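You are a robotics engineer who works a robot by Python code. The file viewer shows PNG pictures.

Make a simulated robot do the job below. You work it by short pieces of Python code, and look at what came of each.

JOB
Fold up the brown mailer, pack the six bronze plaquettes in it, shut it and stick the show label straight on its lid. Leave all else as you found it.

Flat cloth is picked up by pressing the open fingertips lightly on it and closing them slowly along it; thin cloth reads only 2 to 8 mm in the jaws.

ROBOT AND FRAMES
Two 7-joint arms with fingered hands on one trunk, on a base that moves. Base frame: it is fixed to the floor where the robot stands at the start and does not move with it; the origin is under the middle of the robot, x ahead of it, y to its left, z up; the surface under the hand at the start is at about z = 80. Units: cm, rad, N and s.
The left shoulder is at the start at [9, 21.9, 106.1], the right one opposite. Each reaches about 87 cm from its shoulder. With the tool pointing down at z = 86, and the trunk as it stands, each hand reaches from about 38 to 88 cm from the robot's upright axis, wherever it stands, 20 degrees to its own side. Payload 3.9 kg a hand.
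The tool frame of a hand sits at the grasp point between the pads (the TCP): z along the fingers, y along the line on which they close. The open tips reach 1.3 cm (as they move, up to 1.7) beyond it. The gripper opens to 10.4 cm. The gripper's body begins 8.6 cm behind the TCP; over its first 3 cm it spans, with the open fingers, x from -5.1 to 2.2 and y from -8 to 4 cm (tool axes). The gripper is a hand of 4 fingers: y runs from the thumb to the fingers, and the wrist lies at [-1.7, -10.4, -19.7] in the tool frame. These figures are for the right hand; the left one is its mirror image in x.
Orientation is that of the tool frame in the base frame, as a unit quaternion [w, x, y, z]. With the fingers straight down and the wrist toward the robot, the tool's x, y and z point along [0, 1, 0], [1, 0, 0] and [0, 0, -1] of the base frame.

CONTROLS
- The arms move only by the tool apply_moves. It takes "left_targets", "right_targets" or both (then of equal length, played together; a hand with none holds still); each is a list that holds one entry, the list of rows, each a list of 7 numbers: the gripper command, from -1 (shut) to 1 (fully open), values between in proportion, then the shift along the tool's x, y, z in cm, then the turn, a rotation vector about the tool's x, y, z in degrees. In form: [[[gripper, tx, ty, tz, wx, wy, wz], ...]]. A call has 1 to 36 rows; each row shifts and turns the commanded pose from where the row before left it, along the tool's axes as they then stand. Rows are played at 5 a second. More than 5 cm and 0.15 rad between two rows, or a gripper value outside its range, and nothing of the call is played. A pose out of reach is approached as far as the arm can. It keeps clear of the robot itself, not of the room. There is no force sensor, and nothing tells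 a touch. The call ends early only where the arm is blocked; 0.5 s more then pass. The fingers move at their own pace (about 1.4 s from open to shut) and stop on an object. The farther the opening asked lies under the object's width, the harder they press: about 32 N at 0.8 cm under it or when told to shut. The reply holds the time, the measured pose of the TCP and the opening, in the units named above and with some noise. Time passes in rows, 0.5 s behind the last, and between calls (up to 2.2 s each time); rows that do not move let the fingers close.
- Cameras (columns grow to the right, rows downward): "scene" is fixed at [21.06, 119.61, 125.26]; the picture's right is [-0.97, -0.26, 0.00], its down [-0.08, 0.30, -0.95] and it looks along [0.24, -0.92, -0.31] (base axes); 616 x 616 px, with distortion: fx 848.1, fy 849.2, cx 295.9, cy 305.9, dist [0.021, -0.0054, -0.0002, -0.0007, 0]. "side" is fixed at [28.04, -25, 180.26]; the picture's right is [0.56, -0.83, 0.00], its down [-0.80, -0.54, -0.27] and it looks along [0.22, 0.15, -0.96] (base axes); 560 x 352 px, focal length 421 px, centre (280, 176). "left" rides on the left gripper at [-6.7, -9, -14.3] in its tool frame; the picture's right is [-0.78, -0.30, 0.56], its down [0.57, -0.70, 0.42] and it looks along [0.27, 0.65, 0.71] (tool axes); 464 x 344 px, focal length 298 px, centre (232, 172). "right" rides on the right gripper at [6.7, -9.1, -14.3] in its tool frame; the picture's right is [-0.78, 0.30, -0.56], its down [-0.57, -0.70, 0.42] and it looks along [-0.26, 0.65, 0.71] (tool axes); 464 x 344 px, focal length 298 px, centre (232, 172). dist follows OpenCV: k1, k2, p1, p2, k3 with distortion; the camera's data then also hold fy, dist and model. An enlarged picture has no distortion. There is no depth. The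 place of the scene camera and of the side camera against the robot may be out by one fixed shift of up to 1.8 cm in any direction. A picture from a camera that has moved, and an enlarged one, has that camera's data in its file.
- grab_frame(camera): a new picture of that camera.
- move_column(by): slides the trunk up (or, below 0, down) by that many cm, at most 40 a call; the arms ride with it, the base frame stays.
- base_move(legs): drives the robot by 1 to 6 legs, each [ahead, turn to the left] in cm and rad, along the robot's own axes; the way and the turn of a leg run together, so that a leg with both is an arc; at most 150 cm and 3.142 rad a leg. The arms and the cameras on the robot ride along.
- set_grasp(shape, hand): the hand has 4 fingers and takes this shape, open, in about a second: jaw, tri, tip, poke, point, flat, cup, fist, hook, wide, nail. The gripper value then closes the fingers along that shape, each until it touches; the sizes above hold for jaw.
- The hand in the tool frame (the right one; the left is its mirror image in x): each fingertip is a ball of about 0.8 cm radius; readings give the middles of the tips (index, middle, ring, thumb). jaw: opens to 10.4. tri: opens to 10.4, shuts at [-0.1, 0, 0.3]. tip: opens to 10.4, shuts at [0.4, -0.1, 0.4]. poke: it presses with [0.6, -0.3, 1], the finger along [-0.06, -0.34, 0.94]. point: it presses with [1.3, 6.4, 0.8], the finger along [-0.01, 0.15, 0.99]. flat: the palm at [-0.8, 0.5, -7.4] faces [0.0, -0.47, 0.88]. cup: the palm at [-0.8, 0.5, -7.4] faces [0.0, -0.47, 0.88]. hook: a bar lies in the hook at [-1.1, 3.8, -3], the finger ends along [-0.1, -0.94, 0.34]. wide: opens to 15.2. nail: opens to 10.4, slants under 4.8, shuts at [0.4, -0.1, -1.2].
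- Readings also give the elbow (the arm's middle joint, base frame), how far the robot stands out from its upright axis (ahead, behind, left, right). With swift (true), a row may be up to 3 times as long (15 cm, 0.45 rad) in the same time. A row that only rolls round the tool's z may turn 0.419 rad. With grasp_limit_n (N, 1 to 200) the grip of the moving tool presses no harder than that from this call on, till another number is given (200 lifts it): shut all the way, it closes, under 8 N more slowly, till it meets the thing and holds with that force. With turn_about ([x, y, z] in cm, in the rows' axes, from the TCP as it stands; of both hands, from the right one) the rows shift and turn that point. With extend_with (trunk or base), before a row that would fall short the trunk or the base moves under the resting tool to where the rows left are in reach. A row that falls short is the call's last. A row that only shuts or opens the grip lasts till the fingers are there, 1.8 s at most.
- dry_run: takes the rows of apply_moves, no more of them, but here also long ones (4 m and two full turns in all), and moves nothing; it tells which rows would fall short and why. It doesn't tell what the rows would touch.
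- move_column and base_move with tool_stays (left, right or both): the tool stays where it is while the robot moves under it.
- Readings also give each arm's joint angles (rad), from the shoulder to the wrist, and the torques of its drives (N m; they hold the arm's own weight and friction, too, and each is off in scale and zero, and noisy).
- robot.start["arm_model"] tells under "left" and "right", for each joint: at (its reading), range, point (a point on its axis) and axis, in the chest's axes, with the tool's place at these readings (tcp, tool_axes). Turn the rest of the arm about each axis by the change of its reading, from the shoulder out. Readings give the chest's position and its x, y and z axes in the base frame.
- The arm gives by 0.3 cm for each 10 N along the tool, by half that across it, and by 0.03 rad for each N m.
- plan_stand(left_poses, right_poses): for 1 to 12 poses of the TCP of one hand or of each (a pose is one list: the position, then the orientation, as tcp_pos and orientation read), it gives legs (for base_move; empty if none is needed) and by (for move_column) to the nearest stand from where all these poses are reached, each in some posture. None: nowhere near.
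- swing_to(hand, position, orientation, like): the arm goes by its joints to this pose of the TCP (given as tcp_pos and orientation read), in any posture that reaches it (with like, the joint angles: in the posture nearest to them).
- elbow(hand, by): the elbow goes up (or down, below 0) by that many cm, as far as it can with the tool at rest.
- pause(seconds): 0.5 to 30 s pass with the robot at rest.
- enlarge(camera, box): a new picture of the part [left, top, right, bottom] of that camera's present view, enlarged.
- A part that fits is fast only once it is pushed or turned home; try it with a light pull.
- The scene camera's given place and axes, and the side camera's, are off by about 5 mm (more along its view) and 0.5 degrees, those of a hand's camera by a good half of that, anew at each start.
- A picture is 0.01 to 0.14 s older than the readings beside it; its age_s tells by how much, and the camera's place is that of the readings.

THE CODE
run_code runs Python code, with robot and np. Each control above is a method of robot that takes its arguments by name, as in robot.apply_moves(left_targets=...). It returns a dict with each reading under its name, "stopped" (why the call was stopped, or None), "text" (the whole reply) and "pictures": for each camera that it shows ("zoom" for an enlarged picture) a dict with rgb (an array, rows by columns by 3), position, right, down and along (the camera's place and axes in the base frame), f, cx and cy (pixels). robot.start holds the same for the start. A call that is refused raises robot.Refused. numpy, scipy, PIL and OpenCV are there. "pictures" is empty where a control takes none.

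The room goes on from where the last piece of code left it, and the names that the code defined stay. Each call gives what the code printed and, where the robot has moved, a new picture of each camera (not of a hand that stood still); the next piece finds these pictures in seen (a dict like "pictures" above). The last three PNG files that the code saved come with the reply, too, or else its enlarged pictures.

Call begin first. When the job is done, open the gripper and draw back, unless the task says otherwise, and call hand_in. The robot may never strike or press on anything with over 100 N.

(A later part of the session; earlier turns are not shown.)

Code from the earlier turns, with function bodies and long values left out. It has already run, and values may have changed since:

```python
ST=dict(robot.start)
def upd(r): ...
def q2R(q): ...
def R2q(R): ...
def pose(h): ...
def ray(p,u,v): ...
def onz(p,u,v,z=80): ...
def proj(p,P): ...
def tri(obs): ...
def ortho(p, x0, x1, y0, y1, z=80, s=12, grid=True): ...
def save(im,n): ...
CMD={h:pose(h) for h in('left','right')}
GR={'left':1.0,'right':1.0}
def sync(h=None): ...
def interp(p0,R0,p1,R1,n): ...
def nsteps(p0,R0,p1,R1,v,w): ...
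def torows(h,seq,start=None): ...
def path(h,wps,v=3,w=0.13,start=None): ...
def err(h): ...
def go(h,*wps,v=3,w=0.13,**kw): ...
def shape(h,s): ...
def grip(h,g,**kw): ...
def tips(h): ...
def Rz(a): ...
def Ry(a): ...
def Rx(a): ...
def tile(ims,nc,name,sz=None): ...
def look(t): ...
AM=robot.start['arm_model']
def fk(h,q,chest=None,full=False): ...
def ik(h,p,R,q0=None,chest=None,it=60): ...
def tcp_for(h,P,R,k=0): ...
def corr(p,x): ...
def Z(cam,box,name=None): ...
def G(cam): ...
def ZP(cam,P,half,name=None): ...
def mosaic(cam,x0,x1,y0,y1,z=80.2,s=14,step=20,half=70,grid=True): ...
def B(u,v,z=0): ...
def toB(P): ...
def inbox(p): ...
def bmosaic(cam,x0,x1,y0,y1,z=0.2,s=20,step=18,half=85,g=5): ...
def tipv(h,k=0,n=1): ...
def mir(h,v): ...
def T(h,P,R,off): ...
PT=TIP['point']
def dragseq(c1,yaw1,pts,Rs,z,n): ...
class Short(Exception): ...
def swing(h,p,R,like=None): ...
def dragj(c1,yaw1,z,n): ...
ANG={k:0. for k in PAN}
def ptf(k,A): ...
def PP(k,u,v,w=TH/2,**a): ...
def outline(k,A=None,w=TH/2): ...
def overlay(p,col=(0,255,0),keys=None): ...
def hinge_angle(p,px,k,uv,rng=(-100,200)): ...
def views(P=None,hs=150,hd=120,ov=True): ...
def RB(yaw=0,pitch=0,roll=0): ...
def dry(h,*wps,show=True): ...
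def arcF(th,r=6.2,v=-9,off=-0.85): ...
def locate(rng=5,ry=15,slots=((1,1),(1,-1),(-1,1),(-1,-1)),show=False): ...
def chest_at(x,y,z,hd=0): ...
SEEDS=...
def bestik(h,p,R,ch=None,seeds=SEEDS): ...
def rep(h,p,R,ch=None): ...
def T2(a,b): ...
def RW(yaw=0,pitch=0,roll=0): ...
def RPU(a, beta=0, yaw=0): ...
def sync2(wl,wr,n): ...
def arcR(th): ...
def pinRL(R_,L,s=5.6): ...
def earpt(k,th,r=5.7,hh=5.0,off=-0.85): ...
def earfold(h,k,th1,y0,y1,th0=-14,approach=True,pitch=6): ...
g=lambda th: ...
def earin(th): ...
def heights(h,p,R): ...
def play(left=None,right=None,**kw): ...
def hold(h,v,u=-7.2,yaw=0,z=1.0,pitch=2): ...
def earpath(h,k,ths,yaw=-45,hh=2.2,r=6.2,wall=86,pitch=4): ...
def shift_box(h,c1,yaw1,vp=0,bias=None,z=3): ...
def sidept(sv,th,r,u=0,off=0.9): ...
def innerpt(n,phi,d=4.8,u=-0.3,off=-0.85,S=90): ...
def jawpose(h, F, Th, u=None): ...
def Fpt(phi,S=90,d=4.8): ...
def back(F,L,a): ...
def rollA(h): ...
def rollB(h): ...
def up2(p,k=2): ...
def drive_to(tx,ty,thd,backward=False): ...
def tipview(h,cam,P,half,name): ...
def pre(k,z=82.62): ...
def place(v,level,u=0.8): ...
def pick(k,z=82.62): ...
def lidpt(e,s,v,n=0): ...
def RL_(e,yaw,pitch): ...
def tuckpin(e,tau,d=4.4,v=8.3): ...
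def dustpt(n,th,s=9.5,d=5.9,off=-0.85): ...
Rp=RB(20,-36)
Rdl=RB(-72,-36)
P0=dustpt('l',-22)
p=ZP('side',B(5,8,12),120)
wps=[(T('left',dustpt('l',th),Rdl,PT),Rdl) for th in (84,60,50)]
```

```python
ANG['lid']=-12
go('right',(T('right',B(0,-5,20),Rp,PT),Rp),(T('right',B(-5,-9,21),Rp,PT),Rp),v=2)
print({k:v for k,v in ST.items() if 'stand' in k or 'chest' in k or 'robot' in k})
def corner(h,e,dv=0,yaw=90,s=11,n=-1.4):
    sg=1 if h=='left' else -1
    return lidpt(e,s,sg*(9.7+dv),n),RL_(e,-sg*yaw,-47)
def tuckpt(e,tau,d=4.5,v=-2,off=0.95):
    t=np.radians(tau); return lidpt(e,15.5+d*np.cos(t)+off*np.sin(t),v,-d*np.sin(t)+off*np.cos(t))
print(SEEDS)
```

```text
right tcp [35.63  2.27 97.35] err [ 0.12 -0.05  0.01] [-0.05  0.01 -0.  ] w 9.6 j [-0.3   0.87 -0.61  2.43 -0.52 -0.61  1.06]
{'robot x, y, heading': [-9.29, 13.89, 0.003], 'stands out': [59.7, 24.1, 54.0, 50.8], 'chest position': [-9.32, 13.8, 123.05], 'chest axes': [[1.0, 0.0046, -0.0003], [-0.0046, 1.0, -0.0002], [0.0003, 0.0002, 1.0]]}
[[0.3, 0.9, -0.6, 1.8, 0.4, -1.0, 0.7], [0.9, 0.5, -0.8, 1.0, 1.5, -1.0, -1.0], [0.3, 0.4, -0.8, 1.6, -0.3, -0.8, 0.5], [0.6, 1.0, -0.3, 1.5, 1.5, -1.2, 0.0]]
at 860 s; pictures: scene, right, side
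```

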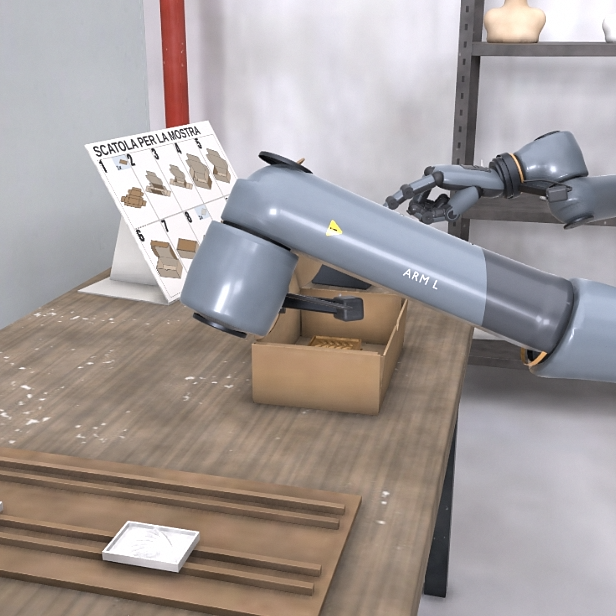

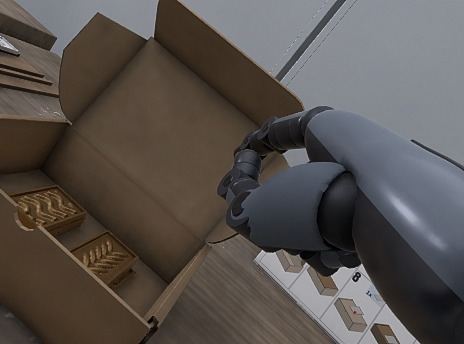

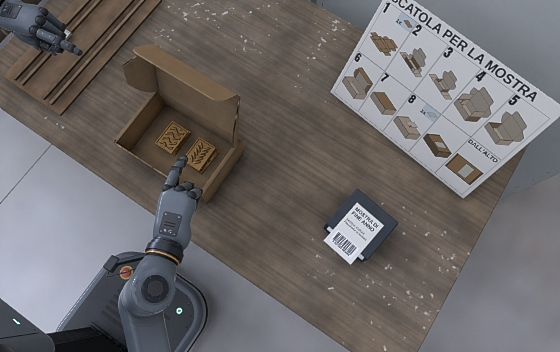

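```python
for x,z in((-9,123),(-3,123),(2,123),(-3,113),(2,113)):
    ch=chest_at(x,14,z); print('---',x,z)
    q=[0.3,0.6,0.1,1.5,1.7,-1.4,-1.1]
    for e in (0,20,38,60,75,90,100):
        p,R=corner('left',e); r=ik('left',p,R,q,ch,40); 
        if r[1]<1: q=r[0]
        print(e,r[0].round(2),round(r[1],1),round(r[2]),round(r[3],2))
    for yaw in (35,55):
      R=RB(yaw,-40)
      for e,t in((38,60),(24,102)):
        print('tuck',yaw,e,rep('right',T('right',tuckpt(e,t),R,PT),R,ch))
```

```text
--- -9 123
0 [ 0.26  0.44 -0.11  1.44  1.92 -1.45 -1.48] 0.0 0 0.55
20 [ 0.33  0.48 -0.14  1.43  1.98 -1.47 -1.09] 0.0 0 0.54
38 [ 0.42  0.49 -0.14  1.35  2.01 -1.5  -0.76] 0.0 0 0.5
60 [ 0.57  0.47 -0.14  1.15  2.04 -1.57 -0.41] 0.0 0 0.44
75 [ 0.7   0.44 -0.14  0.94  2.04 -1.62 -0.22] 0.0 0 0.38
90 [ 0.91  0.38 -0.09  0.54  1.97 -1.73 -0.11] 0.0 0 0.28
100 [ 0.92  0.26  0.31  0.54  1.6  -1.82  0.08] 1.4 1 0.19
tuck 35 38 r q=[-0.36  0.74 -0.68  2.28 -0.57 -0.25  0.89] e=0.0,0 m=0.23
tuck 35 24 r q=[-0.41  0.56 -0.64  2.07 -0.55 -0.07  0.74] e=0.0,0 m=0.45
tuck 55 38 r q=[-0.05  1.11 -0.77  2.25  0.15  0.02  0.52] e=0.0,0 m=0.26
tuck 55 24 r q=[-0.03  0.99 -0.85  2.05  0.13  0.12  0.45] e=0.0,0 m=0.47
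--- -3 123
0 [ 0.06  0.47 -0.1   1.69  1.92 -1.42 -1.44] 0.0 0 0.59
20 [ 0.12  0.52 -0.12  1.69  1.98 -1.42 -1.04] 0.0 0 0.58
38 [ 0.21  0.53 -0.11  1.63  2.02 -1.46 -0.7 ] 0.0 0 0.55
60 [ 0.34  0.51 -0.12  1.49  2.05 -1.51 -0.32] 0.0 0 0.5
75 [ 0.43  0.49 -0.12  1.35  2.06 -1.55 -0.1 ] 0.0 0 0.46
90 [ 0.54  0.46 -0.12  1.17  2.07 -1.59  0.1 ] 0.0 0 0.42
100 [ 0.62  0.43 -0.12  1.02  2.07 -1.62  0.22] 0.0 0 0.38
tuck 35 38 r q=[-0.61  0.72 -0.65  2.35 -0.85 -0.14  1.02] e=0.0,0 m=0.16
tuck 35 24 r q=[-0.65  0.52 -0.62  2.14 -0.71  0.03  0.74] e=0.0,0 m=0.37
tuck 55 38 r q=[-0.31  1.1  -0.68  2.33 -0.19  0.06  0.7 ] e=0.0,0 m=0.18
tuck 55 24 r q=[-0.26  0.99 -0.78  2.15 -0.07  0.14  0.49] e=0.0,0 m=0.37
--- 2 123
0 [-0.11  0.49 -0.09  1.86  1.92 -1.4  -1.44] 0.0 0 0.61
20 [-0.04  0.54 -0.1   1.87  1.98 -1.4  -1.03] 0.0 0 0.61
38 [ 0.04  0.55 -0.09  1.83  2.02 -1.43 -0.68] 0.0 0 0.58
60 [ 0.17  0.54 -0.09  1.71  2.06 -1.47 -0.29] 0.0 0 0.54
75 [ 0.26  0.51 -0.09  1.59  2.07 -1.51 -0.04] 0.0 0 0.5
90 [ 0.34  0.48 -0.1   1.45  2.08 -1.54  0.17] 0.0 0 0.47
100 [ 0.4   0.46 -0.1   1.34  2.08 -1.56  0.31] 0.0 0 0.44
tuck 35 38 r q=[-0.89  0.61 -0.59  2.39 -1.02  0.03  0.98] e=0.0,0 m=0.12
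tuck 35 24 r q=[-0.86  0.46 -0.6   2.19 -0.76  0.14  0.65] e=0.0,0 m=0.30
tuck 55 38 r q=[-0.55  1.06 -0.6   2.38 -0.46  0.13  0.82] e=0.0,0 m=0.13
tuck 55 24 r q=[-0.46  0.97 -0.72  2.21 -0.23  0.18  0.52] e=0.0,0 m=0.31
--- -3 113
0 [ 0.06  0.52 -0.02  1.94  1.95 -1.4  -1.18] 0.0 0 0.57
20 [ 0.14  0.56 -0.02  1.91  2.01 -1.41 -0.78] 0.0 0 0.6
38 [ 0.24  0.56 -0.01  1.84  2.04 -1.44 -0.44] 0.0 0 0.57
60 [ 0.37  0.55 -0.02  1.7   2.07 -1.49 -0.07] 0.0 0 0.52
75 [ 0.46  0.52 -0.03  1.57  2.08 -1.52  0.16] 0.0 0 0.49
90 [ 0.54  0.5  -0.03  1.42  2.09 -1.55  0.37] 0.0 0 0.46
100 [ 0.59  0.48 -0.04  1.31  2.08 -1.57  0.5 ] 0.0 0 0.43
tuck 35 38 r q=[-0.38  1.21 -0.68  2.49 -0.81 -0.49  1.38] e=9.0,9 m=0.02
tuck 35 24 r q=[-0.49  0.89 -0.68  2.44 -0.85 -0.28  1.16] e=0.0,0 m=0.07
tuck 55 38 r q=[-0.3   1.33 -0.47  2.49 -0.47  0.    1.28] e=0.9,1 m=0.02
tuck 55 24 r q=[-0.28  1.17 -0.64  2.39 -0.24  0.02  0.85] e=0.0,0 m=0.12
--- 2 113
0 [-0.1   0.54  0.01  2.11  1.96 -1.38 -1.17] 0.0 0 0.41
20 [-0.02  0.58  0.02  2.09  2.02 -1.38 -0.77] 0.0 0 0.42
38 [ 0.08  0.58  0.03  2.03  2.06 -1.42 -0.41] 0.0 0 0.48
60 [ 0.21  0.56  0.02  1.9   2.08 -1.46 -0.02] 0.0 0 0.55
75 [ 0.29  0.54  0.01  1.79  2.09 -1.49  0.22] 0.0 0 0.52
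90 [ 0.37  0.51  0.    1.67  2.1  -1.51  0.44] 0.0 0 0.5
100 [ 0.41  0.49 -0.    1.58  2.09 -1.53  0.57] 0.0 0 0.48
tuck 35 38 r q=[-0.76  1.21 -0.52  2.49 -1.16 -0.37  1.57] e=12.8,13 m=0.02
tuck 35 24 r q=[-0.78  0.81 -0.61  2.48 -1.14 -0.13  1.27] e=0.0,0 m=0.03
tuck 55 38 r q=[-0.62  1.25 -0.28  2.49 -0.86  0.1   1.53] e=4.3,4 m=0.02
tuck 55 24 r q=[-0.53  1.13 -0.54  2.44 -0.57  0.1   1.03] e=0.0,0 m=0.07
at 860 s; pictures: none, as the robot has not moved
```

```python
go('right',(B(-10,-20,22),RB(45,-40)),(B(-8,-26,24),RB(80,-47)),v=3,w=0.14)
go('left',(B(-6,28,24),RB(-80,-47)),v=3)
r=upd(robot.base_move(legs=[[8,0]])); sync(); print(r['stopped'],ST['robot x, y, heading'],ST['chest position'])
shape('left','jaw'); shape('right','jaw'); sync()
play(left=[(CMD['left'][0],CMD['left'][1],-0.08)],right=[(CMD['right'][0],CMD['right'][1],-0.08)])
for h in('left','right'): print(h,np.array(ST[h+'_fingertips']).round(2),ST[h+'_joint angles'])
```

```text
right tcp [ 37.16 -11.87 103.95] err [ 0.22 -0.14 -0.05] [ 0.21 -0.07  0.14] w 9.6 j [ 0.07  1.44 -0.49  1.67 -0.14  1.19  1.17]
left tcp [ 38.53  42.41 104.22] err [-0.22  0.13  0.22] [-0.12  0.12 -0.12] w 0.01 j [ 0.13  0.62  0.43  1.74  2.09 -1.68 -1.07]
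None [-1.25, 13.74, 0.006] [-1.33, 13.9, 123.11]
left tcp [ 46.56  42.44 104.16] err [ 0.   -0.01  0.  ] [0. 0. 0.] w 4.76 j [ 0.13  0.62  0.43  1.74  2.09 -1.68 -1.07]
right tcp [ 45.03 -11.68 103.99] err [0. 0. 0.] [0. 0. 0.] w 4.77 j [ 0.06  1.44 -0.49  1.68 -0.14  1.18  1.18]
left [[-0.98  3.13  0.41]
 [ 1.06  3.21  0.41]
 [ 3.19  3.15  0.21]
 [-0.09 -3.22  0.29]] [0.129, 0.621, 0.431, 1.744, 2.087, -1.677, -1.066]
right [[ 0.93  3.26  0.44]
 [-1.08  3.29  0.45]
 [-3.19  3.13  0.01]
 [-0.03 -3.19  0.37]] [0.063, 1.443, -0.49, 1.679, -0.136, 1.183, 1.176]
at 869 s; pictures: scene, right, left, side
```

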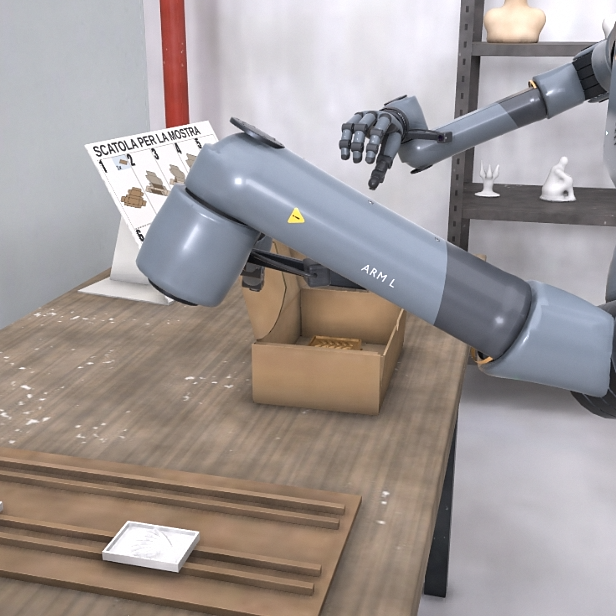

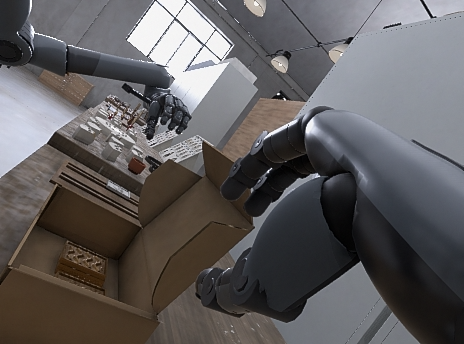

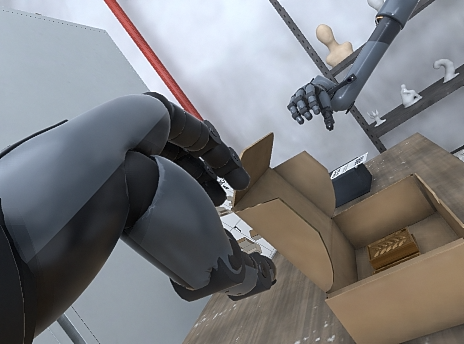

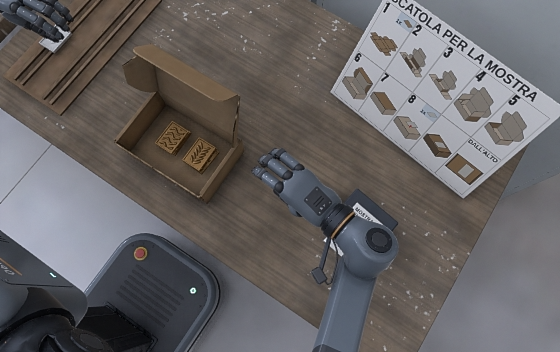

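```python
print(AM['right']['range'])
q=ST['right_joint angles']
for e in (0,20,38,60,75,90,103):
    p,R=corner('right',e,dv=0 if e<100 else 8); r=ik('right',p,R,q,None,40)
    if r[1]<1: q=r[0]
    print(e,r[0].round(2),round(r[1],1),round(r[2]),round(r[3],2))
p,R=CMD['right']
print(ik('right',p,R,ST['left_joint angles'])[:4])
```

```text
[[-1.15192, 2.96706], [-0.40143, 2.56563], [-2.56563, 2.56563], [0.03491, 2.51327], [-2.86234, 2.86234], [-2.00713, 2.00713], [-3.00197, 3.00197]]
0 [ 0.27  0.97 -0.91  1.5  -0.42  1.05  1.01] 0.0 0 0.96
20 [ 0.38  1.03 -0.99  1.53 -0.34  1.06  1.37] 0.0 0 0.95
38 [ 0.52  1.06 -1.1   1.51 -0.24  1.09  1.68] 0.0 0 0.92
60 [ 0.72  1.05 -1.3   1.41 -0.06  1.15  2.  ] 0.0 0 0.85
75 [ 0.9   1.02 -1.51  1.31  0.12  1.22  2.18] 0.0 0 0.79
90 [ 1.04  0.93 -1.73  1.18  0.31  1.31  2.36] 0.0 0 0.64
103 [ 1.04  0.87 -1.85  0.86  0.41  1.6   2.59] 0.0 0 0.41
(array([ 0.02,  0.69,  0.37,  1.87,  2.16, -1.54, -1.08]), np.float64(2.2539441496237913e-14), np.float64(2.226645162342668e-14), np.float64(0.4679616992772213))
at 869 s; pictures: none, as the robot has not moved
```

```python
YW=78
def cs(h,e,dv=0,n=-1.4,s=11): return corner(h,e,dv,YW,s,n)
for h in('left','right'):
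    for a in ((60,12),(85,10),(104,9),(104,4)):
        p,R=cs(h,*a); r=ik(h,p,R); print(h,a,heights(h,p,R)[0].round(1),r[0].round(2),round(r[1],1),round(r[3],2))
play(**sync2(cs('left',60,12,s=12),cs('right',60,12,s=12),10))
play(**sync2(cs('left',85,10),cs('right',85,10),6))
play(**sync2(cs('left',104,9),cs('right',104,9),5))
play(**sync2(cs('left',104,4.5),cs('right',104,4.5),4))
for h in('left','right'): print(np.array([toB(t) for t in tips(h)]).round(1))
views(B(5,0,12),hs=150,hd=130)
```

```text
left (60, 12) [ 49.6  57.4 102.1] [ 0.21  0.77 -0.01  1.57  2.1  -1.54 -0.3 ] 0.0 0.46
left (85, 10) [ 55.9  55.4 102. ] [ 0.46  0.74 -0.16  1.31  2.13 -1.62  0.06] 0.0 0.39
left (104, 9) [ 60.3  54.4 100.2] [ 0.67  0.67 -0.27  0.98  2.15 -1.72  0.27] 0.0 0.29
left (104, 4) [ 60.3  49.4 100.2] [ 0.63  0.6  -0.25  1.1   2.09 -1.63  0.34] 0.0 0.37
right (60, 12) [ 49.9 -28.8 102.1] [ 0.66  1.3  -1.25  1.41 -0.12  1.22  2.04] 0.0 0.79
right (85, 10) [ 56.2 -26.7 102. ] [ 1.03  1.15 -1.69  1.19  0.1   1.36  2.39] 0.0 0.61
right (104, 9) [ 60.6 -25.7 100.2] [ 1.14  0.93 -1.93  0.89  0.29  1.55  2.66] 0.0 0.34
right (104, 4) [ 60.6 -20.7 100.2] [ 1.2   0.91 -1.96  1.01  0.33  1.42  2.65] 0.0 0.35
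left tcp [45.64 36.02 97.72] err [0.13 0.02 0.13] [ 0.08  0.3  -0.26] w 4.77 j [ 0.2   0.69  0.08  1.61  2.02 -1.61 -0.24]
right tcp [45.67 -7.37 97.6 ] err [0.01 0.03 0.01] [-0.19  0.16  0.29] w 4.77 j [ 0.51  1.26 -1.    1.41 -0.27  1.24  2.15]
left tcp [50.39 33.92 98.85] err [ 0.01 -0.1   0.11] [ 0.    0.17 -0.01] w 4.77 j [ 0.44  0.66 -0.06  1.31  2.03 -1.68  0.1 ]
right tcp [50.56 -5.35 98.63] err [ 0.04  0.03 -0.11] [-0.23  0.13 -0.03] w 4.77 j [ 0.75  1.07 -1.18  1.1  -0.26  1.4   2.59]
left tcp [54.23 32.97 98.84] err [ 0.19 -0.06 -0.07] [ 0.09  0.23 -0.11] w 4.77 j [ 0.65  0.6  -0.14  0.98  2.03 -1.78  0.3 ]
right tcp [54.25 -4.58 98.94] err [ 0.08 -0.21  0.03] [-0.08  0.   -0.01] w 4.77 j [ 0.88  0.87 -1.3   0.76 -0.2   1.58  2.87]
left tcp [54.11 28.43 98.97] err [ 0.06 -0.1   0.06] [ 0.22  0.12 -0.21] w 4.77 j [ 0.62  0.57 -0.19  1.1   2.03 -1.68  0.35]
right tcp [54.14  0.06 98.93] err [-0.01 -0.07  0.02] [-0.08  0.   -0.01] w 4.77 j [ 0.88  0.85 -1.29  0.88 -0.21  1.46  2.9 ]
[[11.4 11.5 18.9]
 [10.9 11.9 16.9]
 [10.5 12.5 14.9]
 [ 6.8 16.1 20. ]]
[[ 11.4 -11.6  18.8]
 [ 10.9 -12.   16.9]
 [ 10.6 -12.8  14.9]
 [  6.8 -16.1  19.9]]
at 877 s; pictures: scene, right, left, side, a.png, b.png
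```

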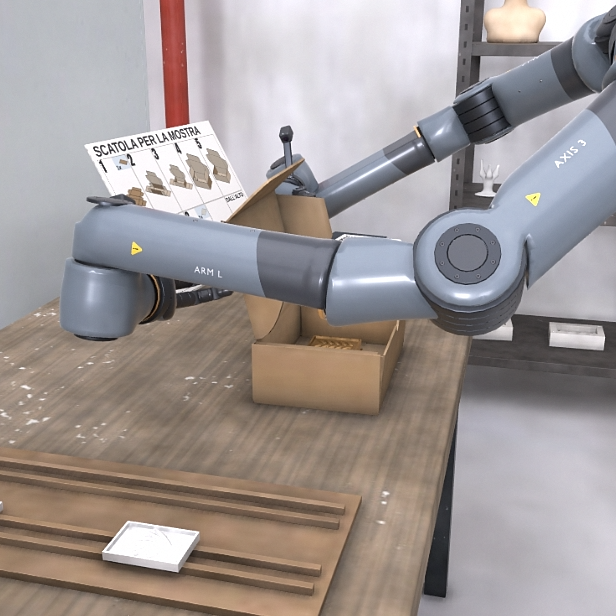

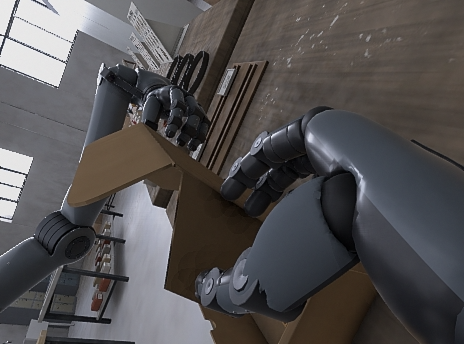

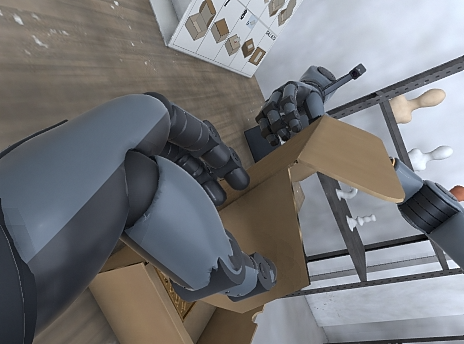

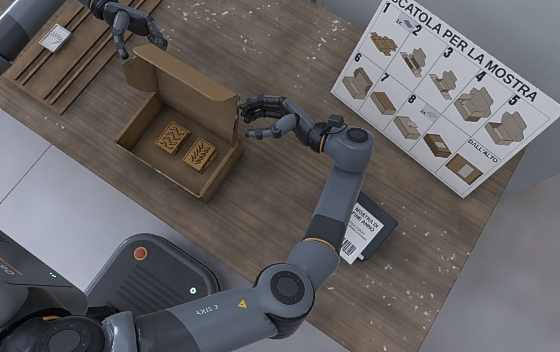

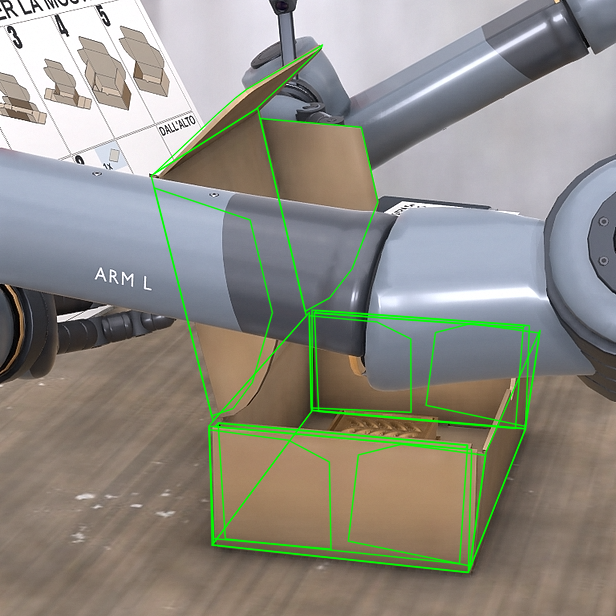

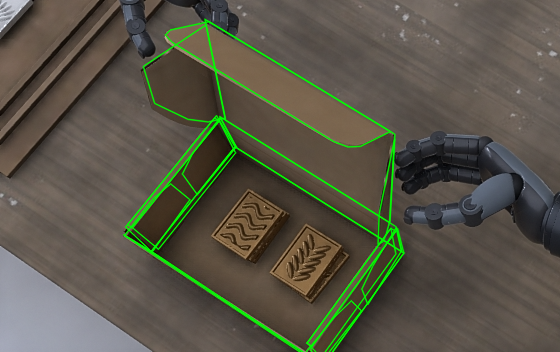

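```python
def both(lst,**kw):
    L=[];Rr=[]
    for a in lst:
        L.append((*cs('left',*a),GR['left'])); Rr.append((*cs('right',*a),GR['right']))
    return play(left=L,right=Rr,**kw)
both([(104,3.7),(104,2.9),(104,2.2),(101,2.2),(97,2.2),(93,2.2),(89,2.2),(85,2.0),(82,1.6),(80,1.2),(78,0.8),(78,0.4),(78,0.1)])
ANG.update(lid=12,dl=94,dr=94)
for h in('left','right'): print(np.array([toB(t) for t in tips(h)]).round(1))
views(B(3,0,12),hs=150,hd=110)
```

```text
left tcp [49.24 24.05 98.32] err [ 0.13 -0.06 -0.05] [ 0.07 -0.2  -0.19] w 4.86 j [ 0.37  0.56 -0.15  1.57  1.93 -1.46  0.11]
right tcp [49.25  4.37 98.22] err [ 0.07 -0.15 -0.15] [-0.1   0.19 -0.04] w 4.9 j [ 0.71  1.02 -1.13  1.34 -0.33  1.11  2.56]
[[ 6.3  7.1 19.2]
 [ 6.8  7.5 17.2]
 [ 7.3  8.1 15.3]
 [ 1.7 11.8 18.2]]
[[  6.3  -7.3  19. ]
 [  6.7  -7.7  17.1]
 [  7.3  -8.5  15.2]
 [  1.6 -12.   18.2]]
at 880 s; pictures: scene, right, left, side, a.png, b.png
```

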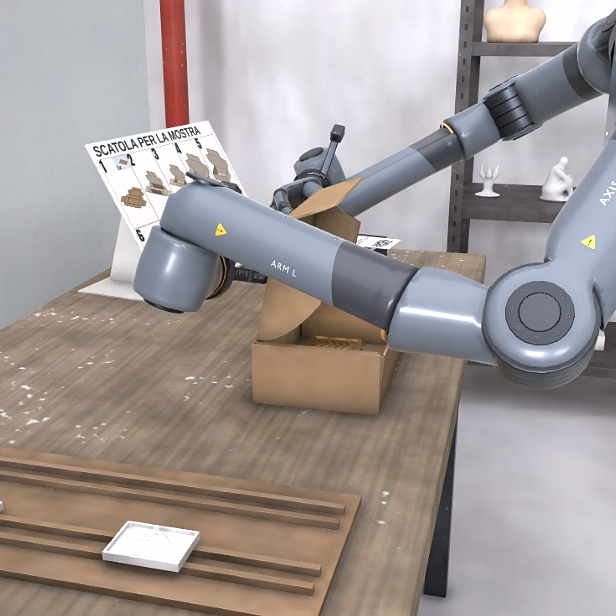

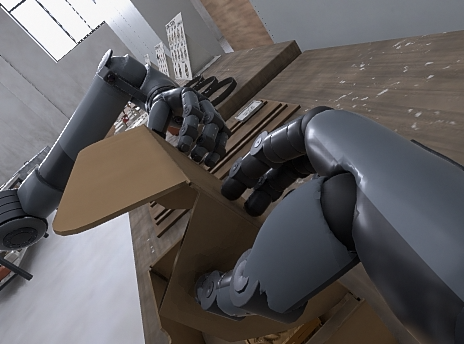

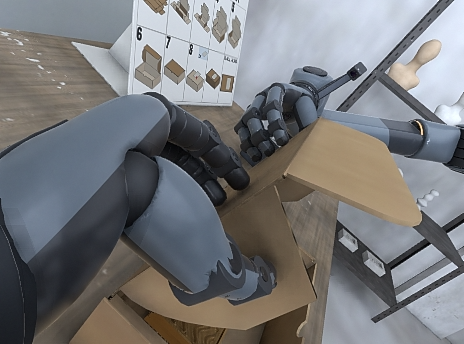

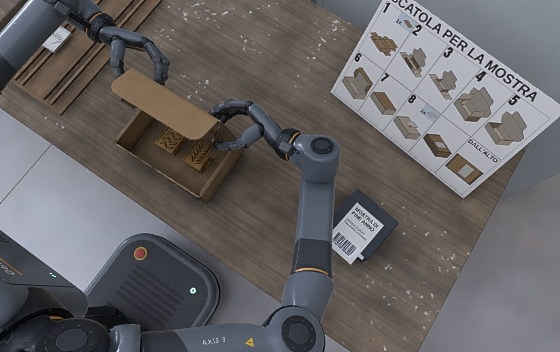

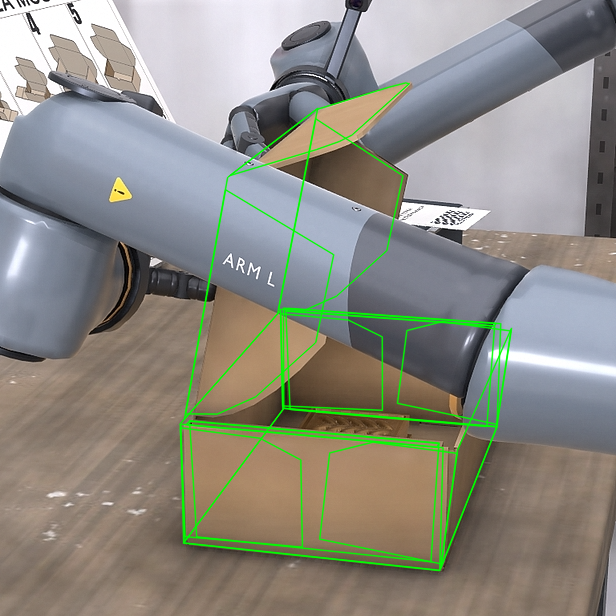

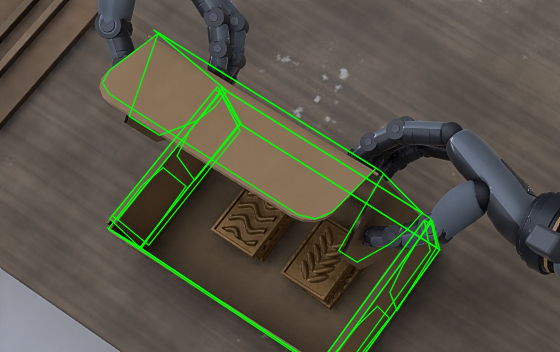

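```python
both([(78,-0.15)]+[(e,-0.15) for e in np.arange(76,54,-2)])
ANG.update(lid=91-56-1,dl=95,dr=95)
views(B(1,0,10),hs=130,hd=110)
```

```text
left tcp [45.5  23.81 96.24] err [ 0.05 -0.04  0.  ] [-0.01 -0.03 -0.04] w 4.75 j [ 0.18  0.55 -0.1   1.8   1.85 -1.37 -0.21]
right tcp [45.8   4.65 96.37] err [ 0.28 -0.1   0.13] [-0.06 -0.21 -0.13] w 4.74 j [ 0.52  1.1  -0.99  1.56 -0.39  0.94  2.19]
at 883 s; pictures: scene, right, left, side, a.png, b.png
```

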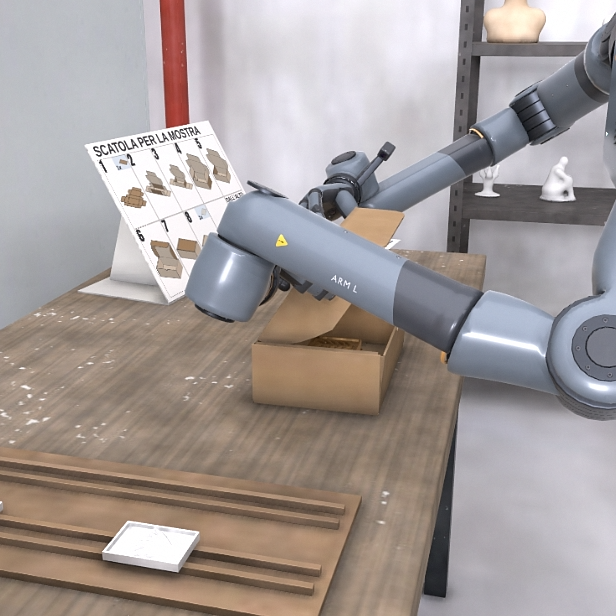

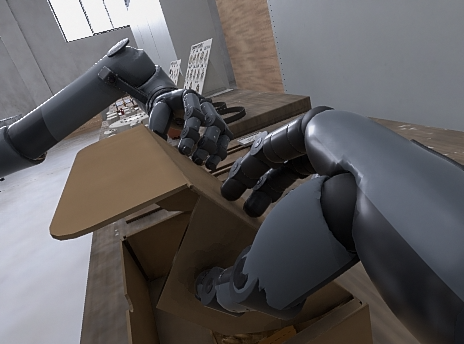

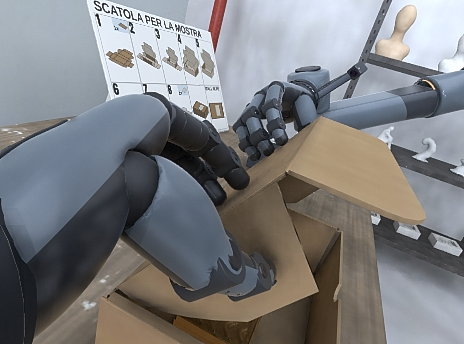

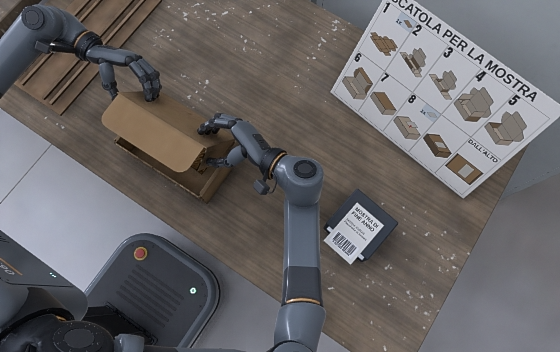

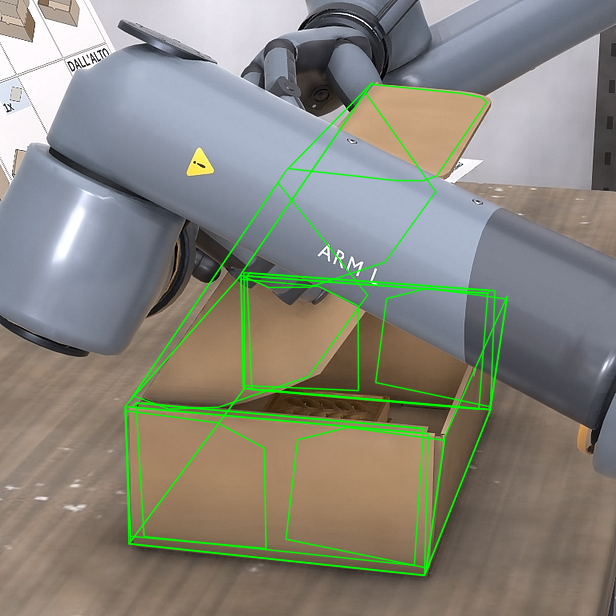

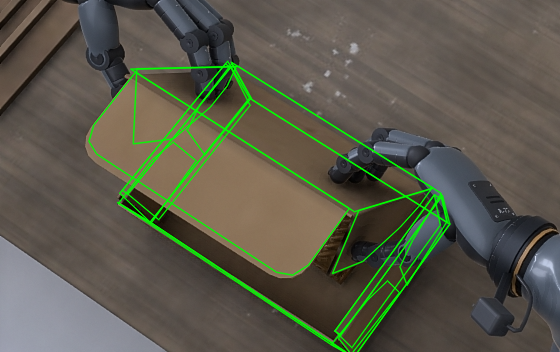

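```python
both([(e,-0.15) for e in np.arange(54,37,-2)])
ANG.update(lid=90-38+1,dl=95,dr=95)
views(B(1,0,10),hs=130,hd=110,ov=False)
```

```text
left tcp [43.32 23.79 93.66] err [ 0.08 -0.05  0.09] [-0.08 -0.32 -0.14] w 4.72 j [ 0.04  0.53 -0.08  1.91  1.81 -1.3  -0.54]
right tcp [43.5   4.62 93.64] err [ 0.2  -0.12  0.07] [0.17 0.2  0.04] w 4.79 j [ 0.34  1.1  -0.88  1.67 -0.43  0.86  1.85]
at 886 s; pictures: scene, right, left, side, a.png, b.png
```

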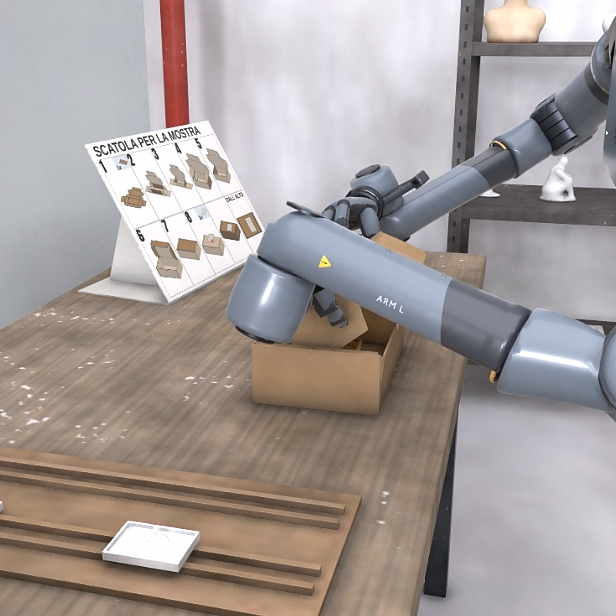

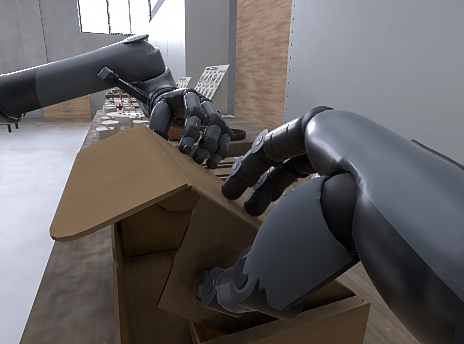

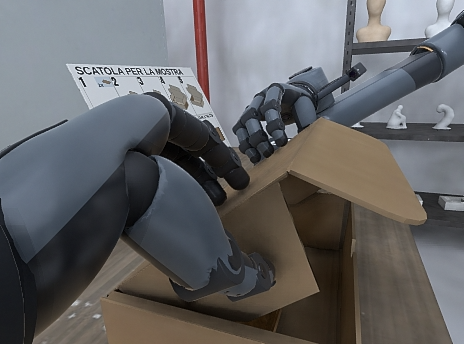

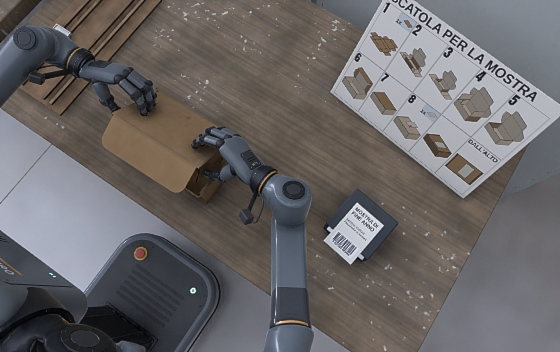

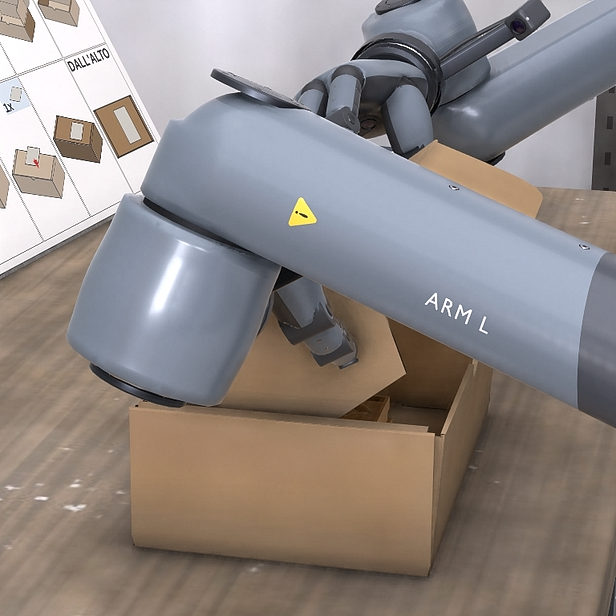

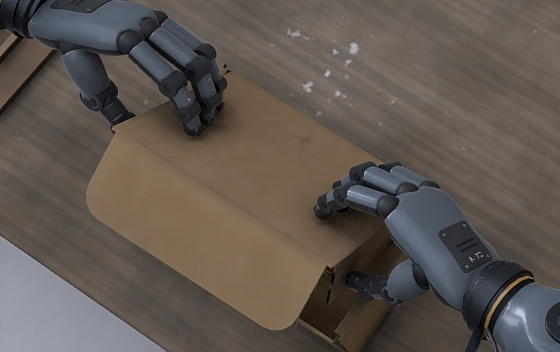

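```python
print({k:v for k,v in ST.items() if 'elbow' in k})
go('right',cs('right',38,1.2,-1.2),cs('right',38,3,-0.9),cs('right',38,9,0),v=1.2)
go('left',cs('left',38,1.0),cs('left',38,1.9),v=0.5)
go('right',(B(-6,-24,19),RB(70,-45)),v=3)
shape('right','point'); sync_=CMD['right']
Rt=RB(55,-40)
go('right',(T('right',B(-15,-12,20),Rt,PT),Rt),v=3)
print({k:v for k,v in ST.items() if 'elbow' in k})
print(np.array([toB(t) for t in tips('right')]).round(1))
ANG.update(dl=90,dr=90)
views(B(-2,0,10),hs=130,hd=110)
```

```text
{'left_elbow': [9.63, 50.46, 98.18], 'right_elbow': [15.49, -32.56, 109.81]}
right tcp [44.34 -4.52 94.72] err [ 0.14 -0.12  0.05] [0.28 0.18 0.01] w 4.74 j [ 0.29  1.22 -0.81  1.55 -0.34  1.08  1.79]
left tcp [43.42 25.76 93.59] err [ 0.19 -0.13  0.02] [-0.18 -0.2  -0.05] w 4.78 j [ 0.03  0.55 -0.04  1.89  1.85 -1.34 -0.56]
right tcp [38.95 -9.72 98.91] err [ 0.02  0.   -0.09] [-0.   -0.06  0.08] w 4.86 j [-0.47  1.36 -0.16  1.95 -0.21  0.93  1.07]
right tcp [28.32 -2.27 96.23] err [0.16 0.2  0.24] [ 0.04 -0.21 -0.08] w 0.0 j [-1.05  1.11 -0.04  2.41 -0.43  0.49  0.89]
{'left_elbow': [9.45, 51.22, 98.76], 'right_elbow': [-11.65, -31.7, 118.44]}
[[-14.9 -11.8  20.2]
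 [-18.1 -20.6  20. ]
 [-16.8 -22.1  20.4]
 [-17.8 -15.   20.1]]
at 895 s; pictures: scene, right, left, side, a.png, b.png
```

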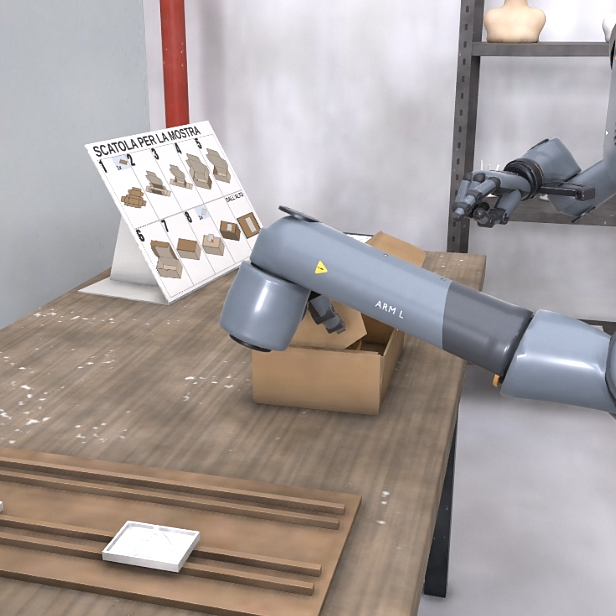

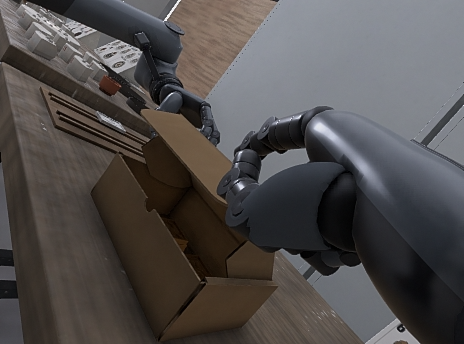

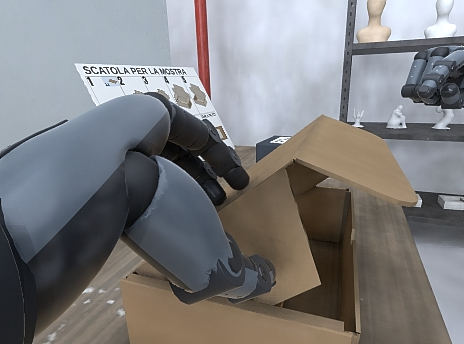

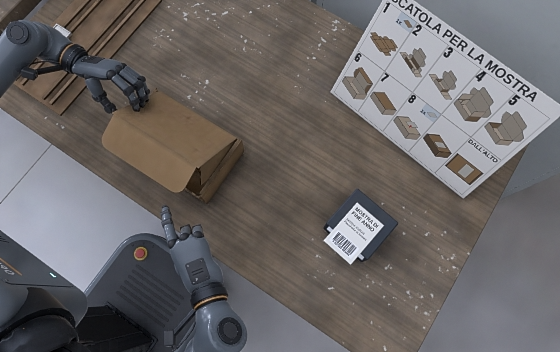

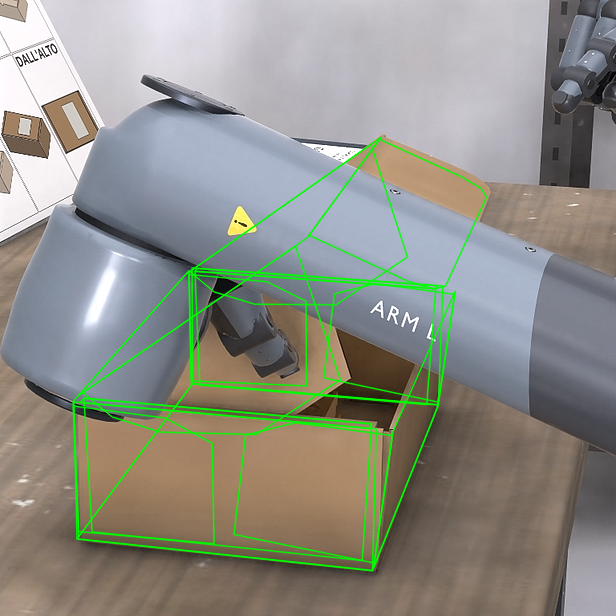

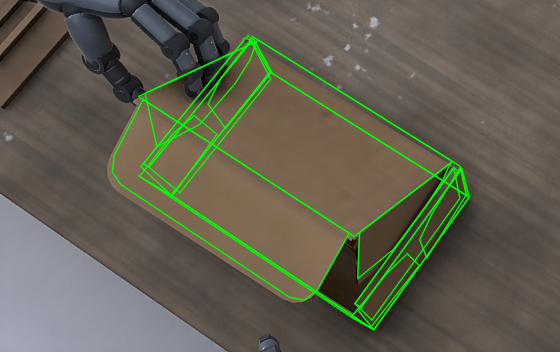

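```python
P=tips('right')[0]
a=ZP('scene',P+np.array([-4,-5,0]),60,'a.png'); b=ZP('side',P+np.array([-3,-5,0]),55,'b.png')
print(proj(a,tips('right')).round(),proj(b,tips('right')).round())
```

```text
[[149. 341.]
 [284. 291.]
 [243. 266.]
 [264. 327.]] [[225.  38.]
 [364. 239.]
 [415. 231.]
 [247. 149.]]
at 895 s; pictures: a.png, b.png
```

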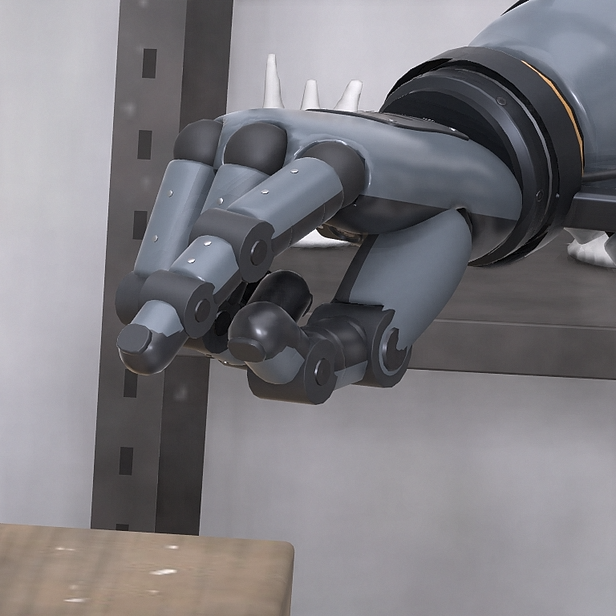

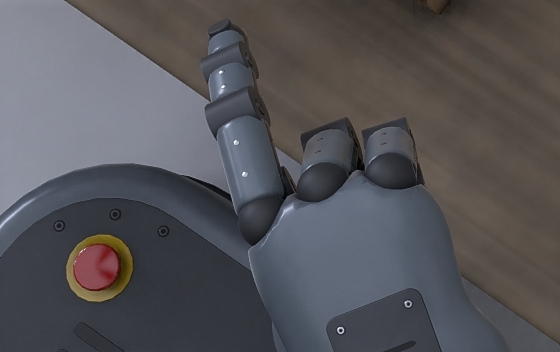

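```python
Rt=RB(36,-38)
def tk(e,tau,d=4.4,v=-2.5): return (T('right',tuckpt(e,tau,d,v),Rt,PT),Rt)
print([toB(tuckpt(38,t,4.4,-2.5)).round(1) for t in(40,60,80,100)])
dry('right',(T('right',B(-11,-6,20),Rt,PT),Rt),tk(38,40),tk(38,60),tk(38,100),tk(24,102))
go('right',(T('right',B(-11,-6,20),Rt,PT),Rt),tk(38,42),v=2)
go('right',*[tk(38,t) for t in(52,60,68,76,84,92)],v=0.6)
ANG.update(tuck=92)
views(B(-2,0,10),hs=130,hd=110)
```

```text
[array([-8.7, -2.5, 18.2]), array([-8.7, -2.5, 16.7]), array([-8.2, -2.5, 15.2]), array([-7.2, -2.5, 14. ])]
every row is in reach
right fingertips at the last pose, as now bent (base frame): [[36.9, 11.8, 90.3], [31.0, 4.6, 90.3], [31.7, 2.7, 90.7], [33.1, 9.8, 90.3]]
right tcp [32.97  7.91 94.35] err [0.11 0.12 0.11] [ 0.09  0.   -0.01] w 0.0 j [-0.59  0.92 -0.65  2.43 -0.99 -0.23  1.28]
right tcp [33.9   7.81 90.85] err [-0.06  0.01  0.25] [ 0.33 -0.41  0.46] w 0.0 j [-0.62  0.76 -0.6   2.29 -1.05 -0.07  1.26]
at 901 s; pictures: scene, right, side, a.png, b.png
```

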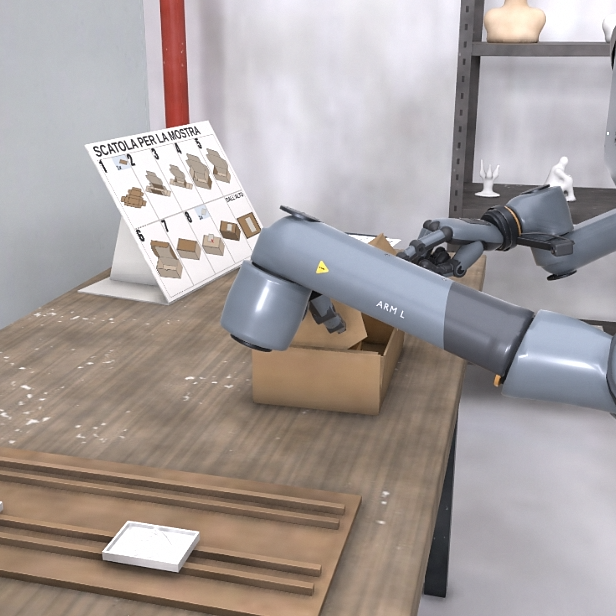

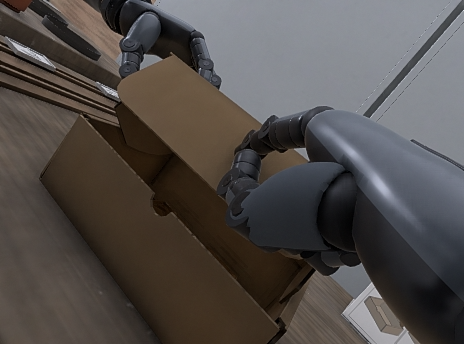

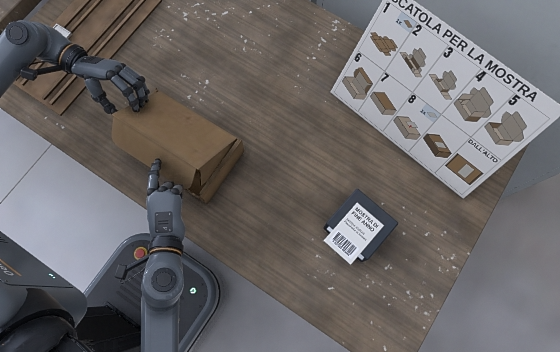

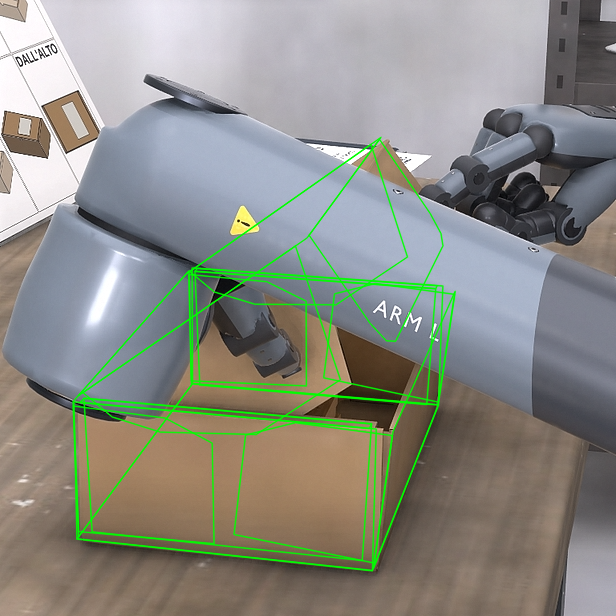

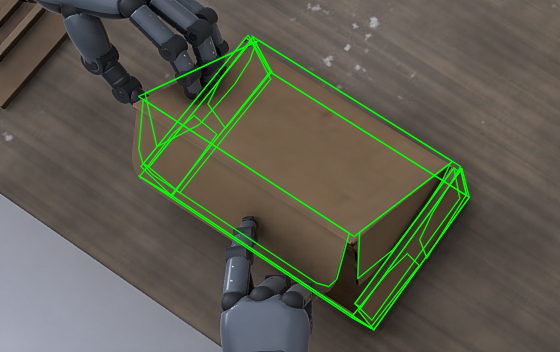

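```python
def duo(lst,dv=1.9,**kw):
    L=[(*cs('left',a[0],dv),GR['left']) for a in lst]; Rr=[(*tk(*a),GR['right']) for a in lst]
    return play(left=L,right=Rr,**kw)
duo([(38,96),(37,100),(36,103),(34,104),(32,105),(30,105)])
ANG.update(lid=61,tuck=103)
views(B(-2,0,10),hs=130,hd=110)
p=G('left'); save(overlay(p,keys=['tuck','lid','F']),'c.png')
```

```text
left tcp [42.41 25.72 92.15] err [-0.12 -0.17 -0.04] [-0.18 -0.07 -0.03] w 4.76 j [-0.02  0.52 -0.03  1.92  1.83 -1.32 -0.72]
right tcp [33.96  7.86 88.16] err [-0.09  0.06  0.35] [ 0.34 -0.62  0.64] w 9.6 j [-0.67  0.62 -0.56  2.2  -1.08  0.04  1.19]
at 902 s; pictures: scene, right, left, side, a.png, b.png, c.png
```

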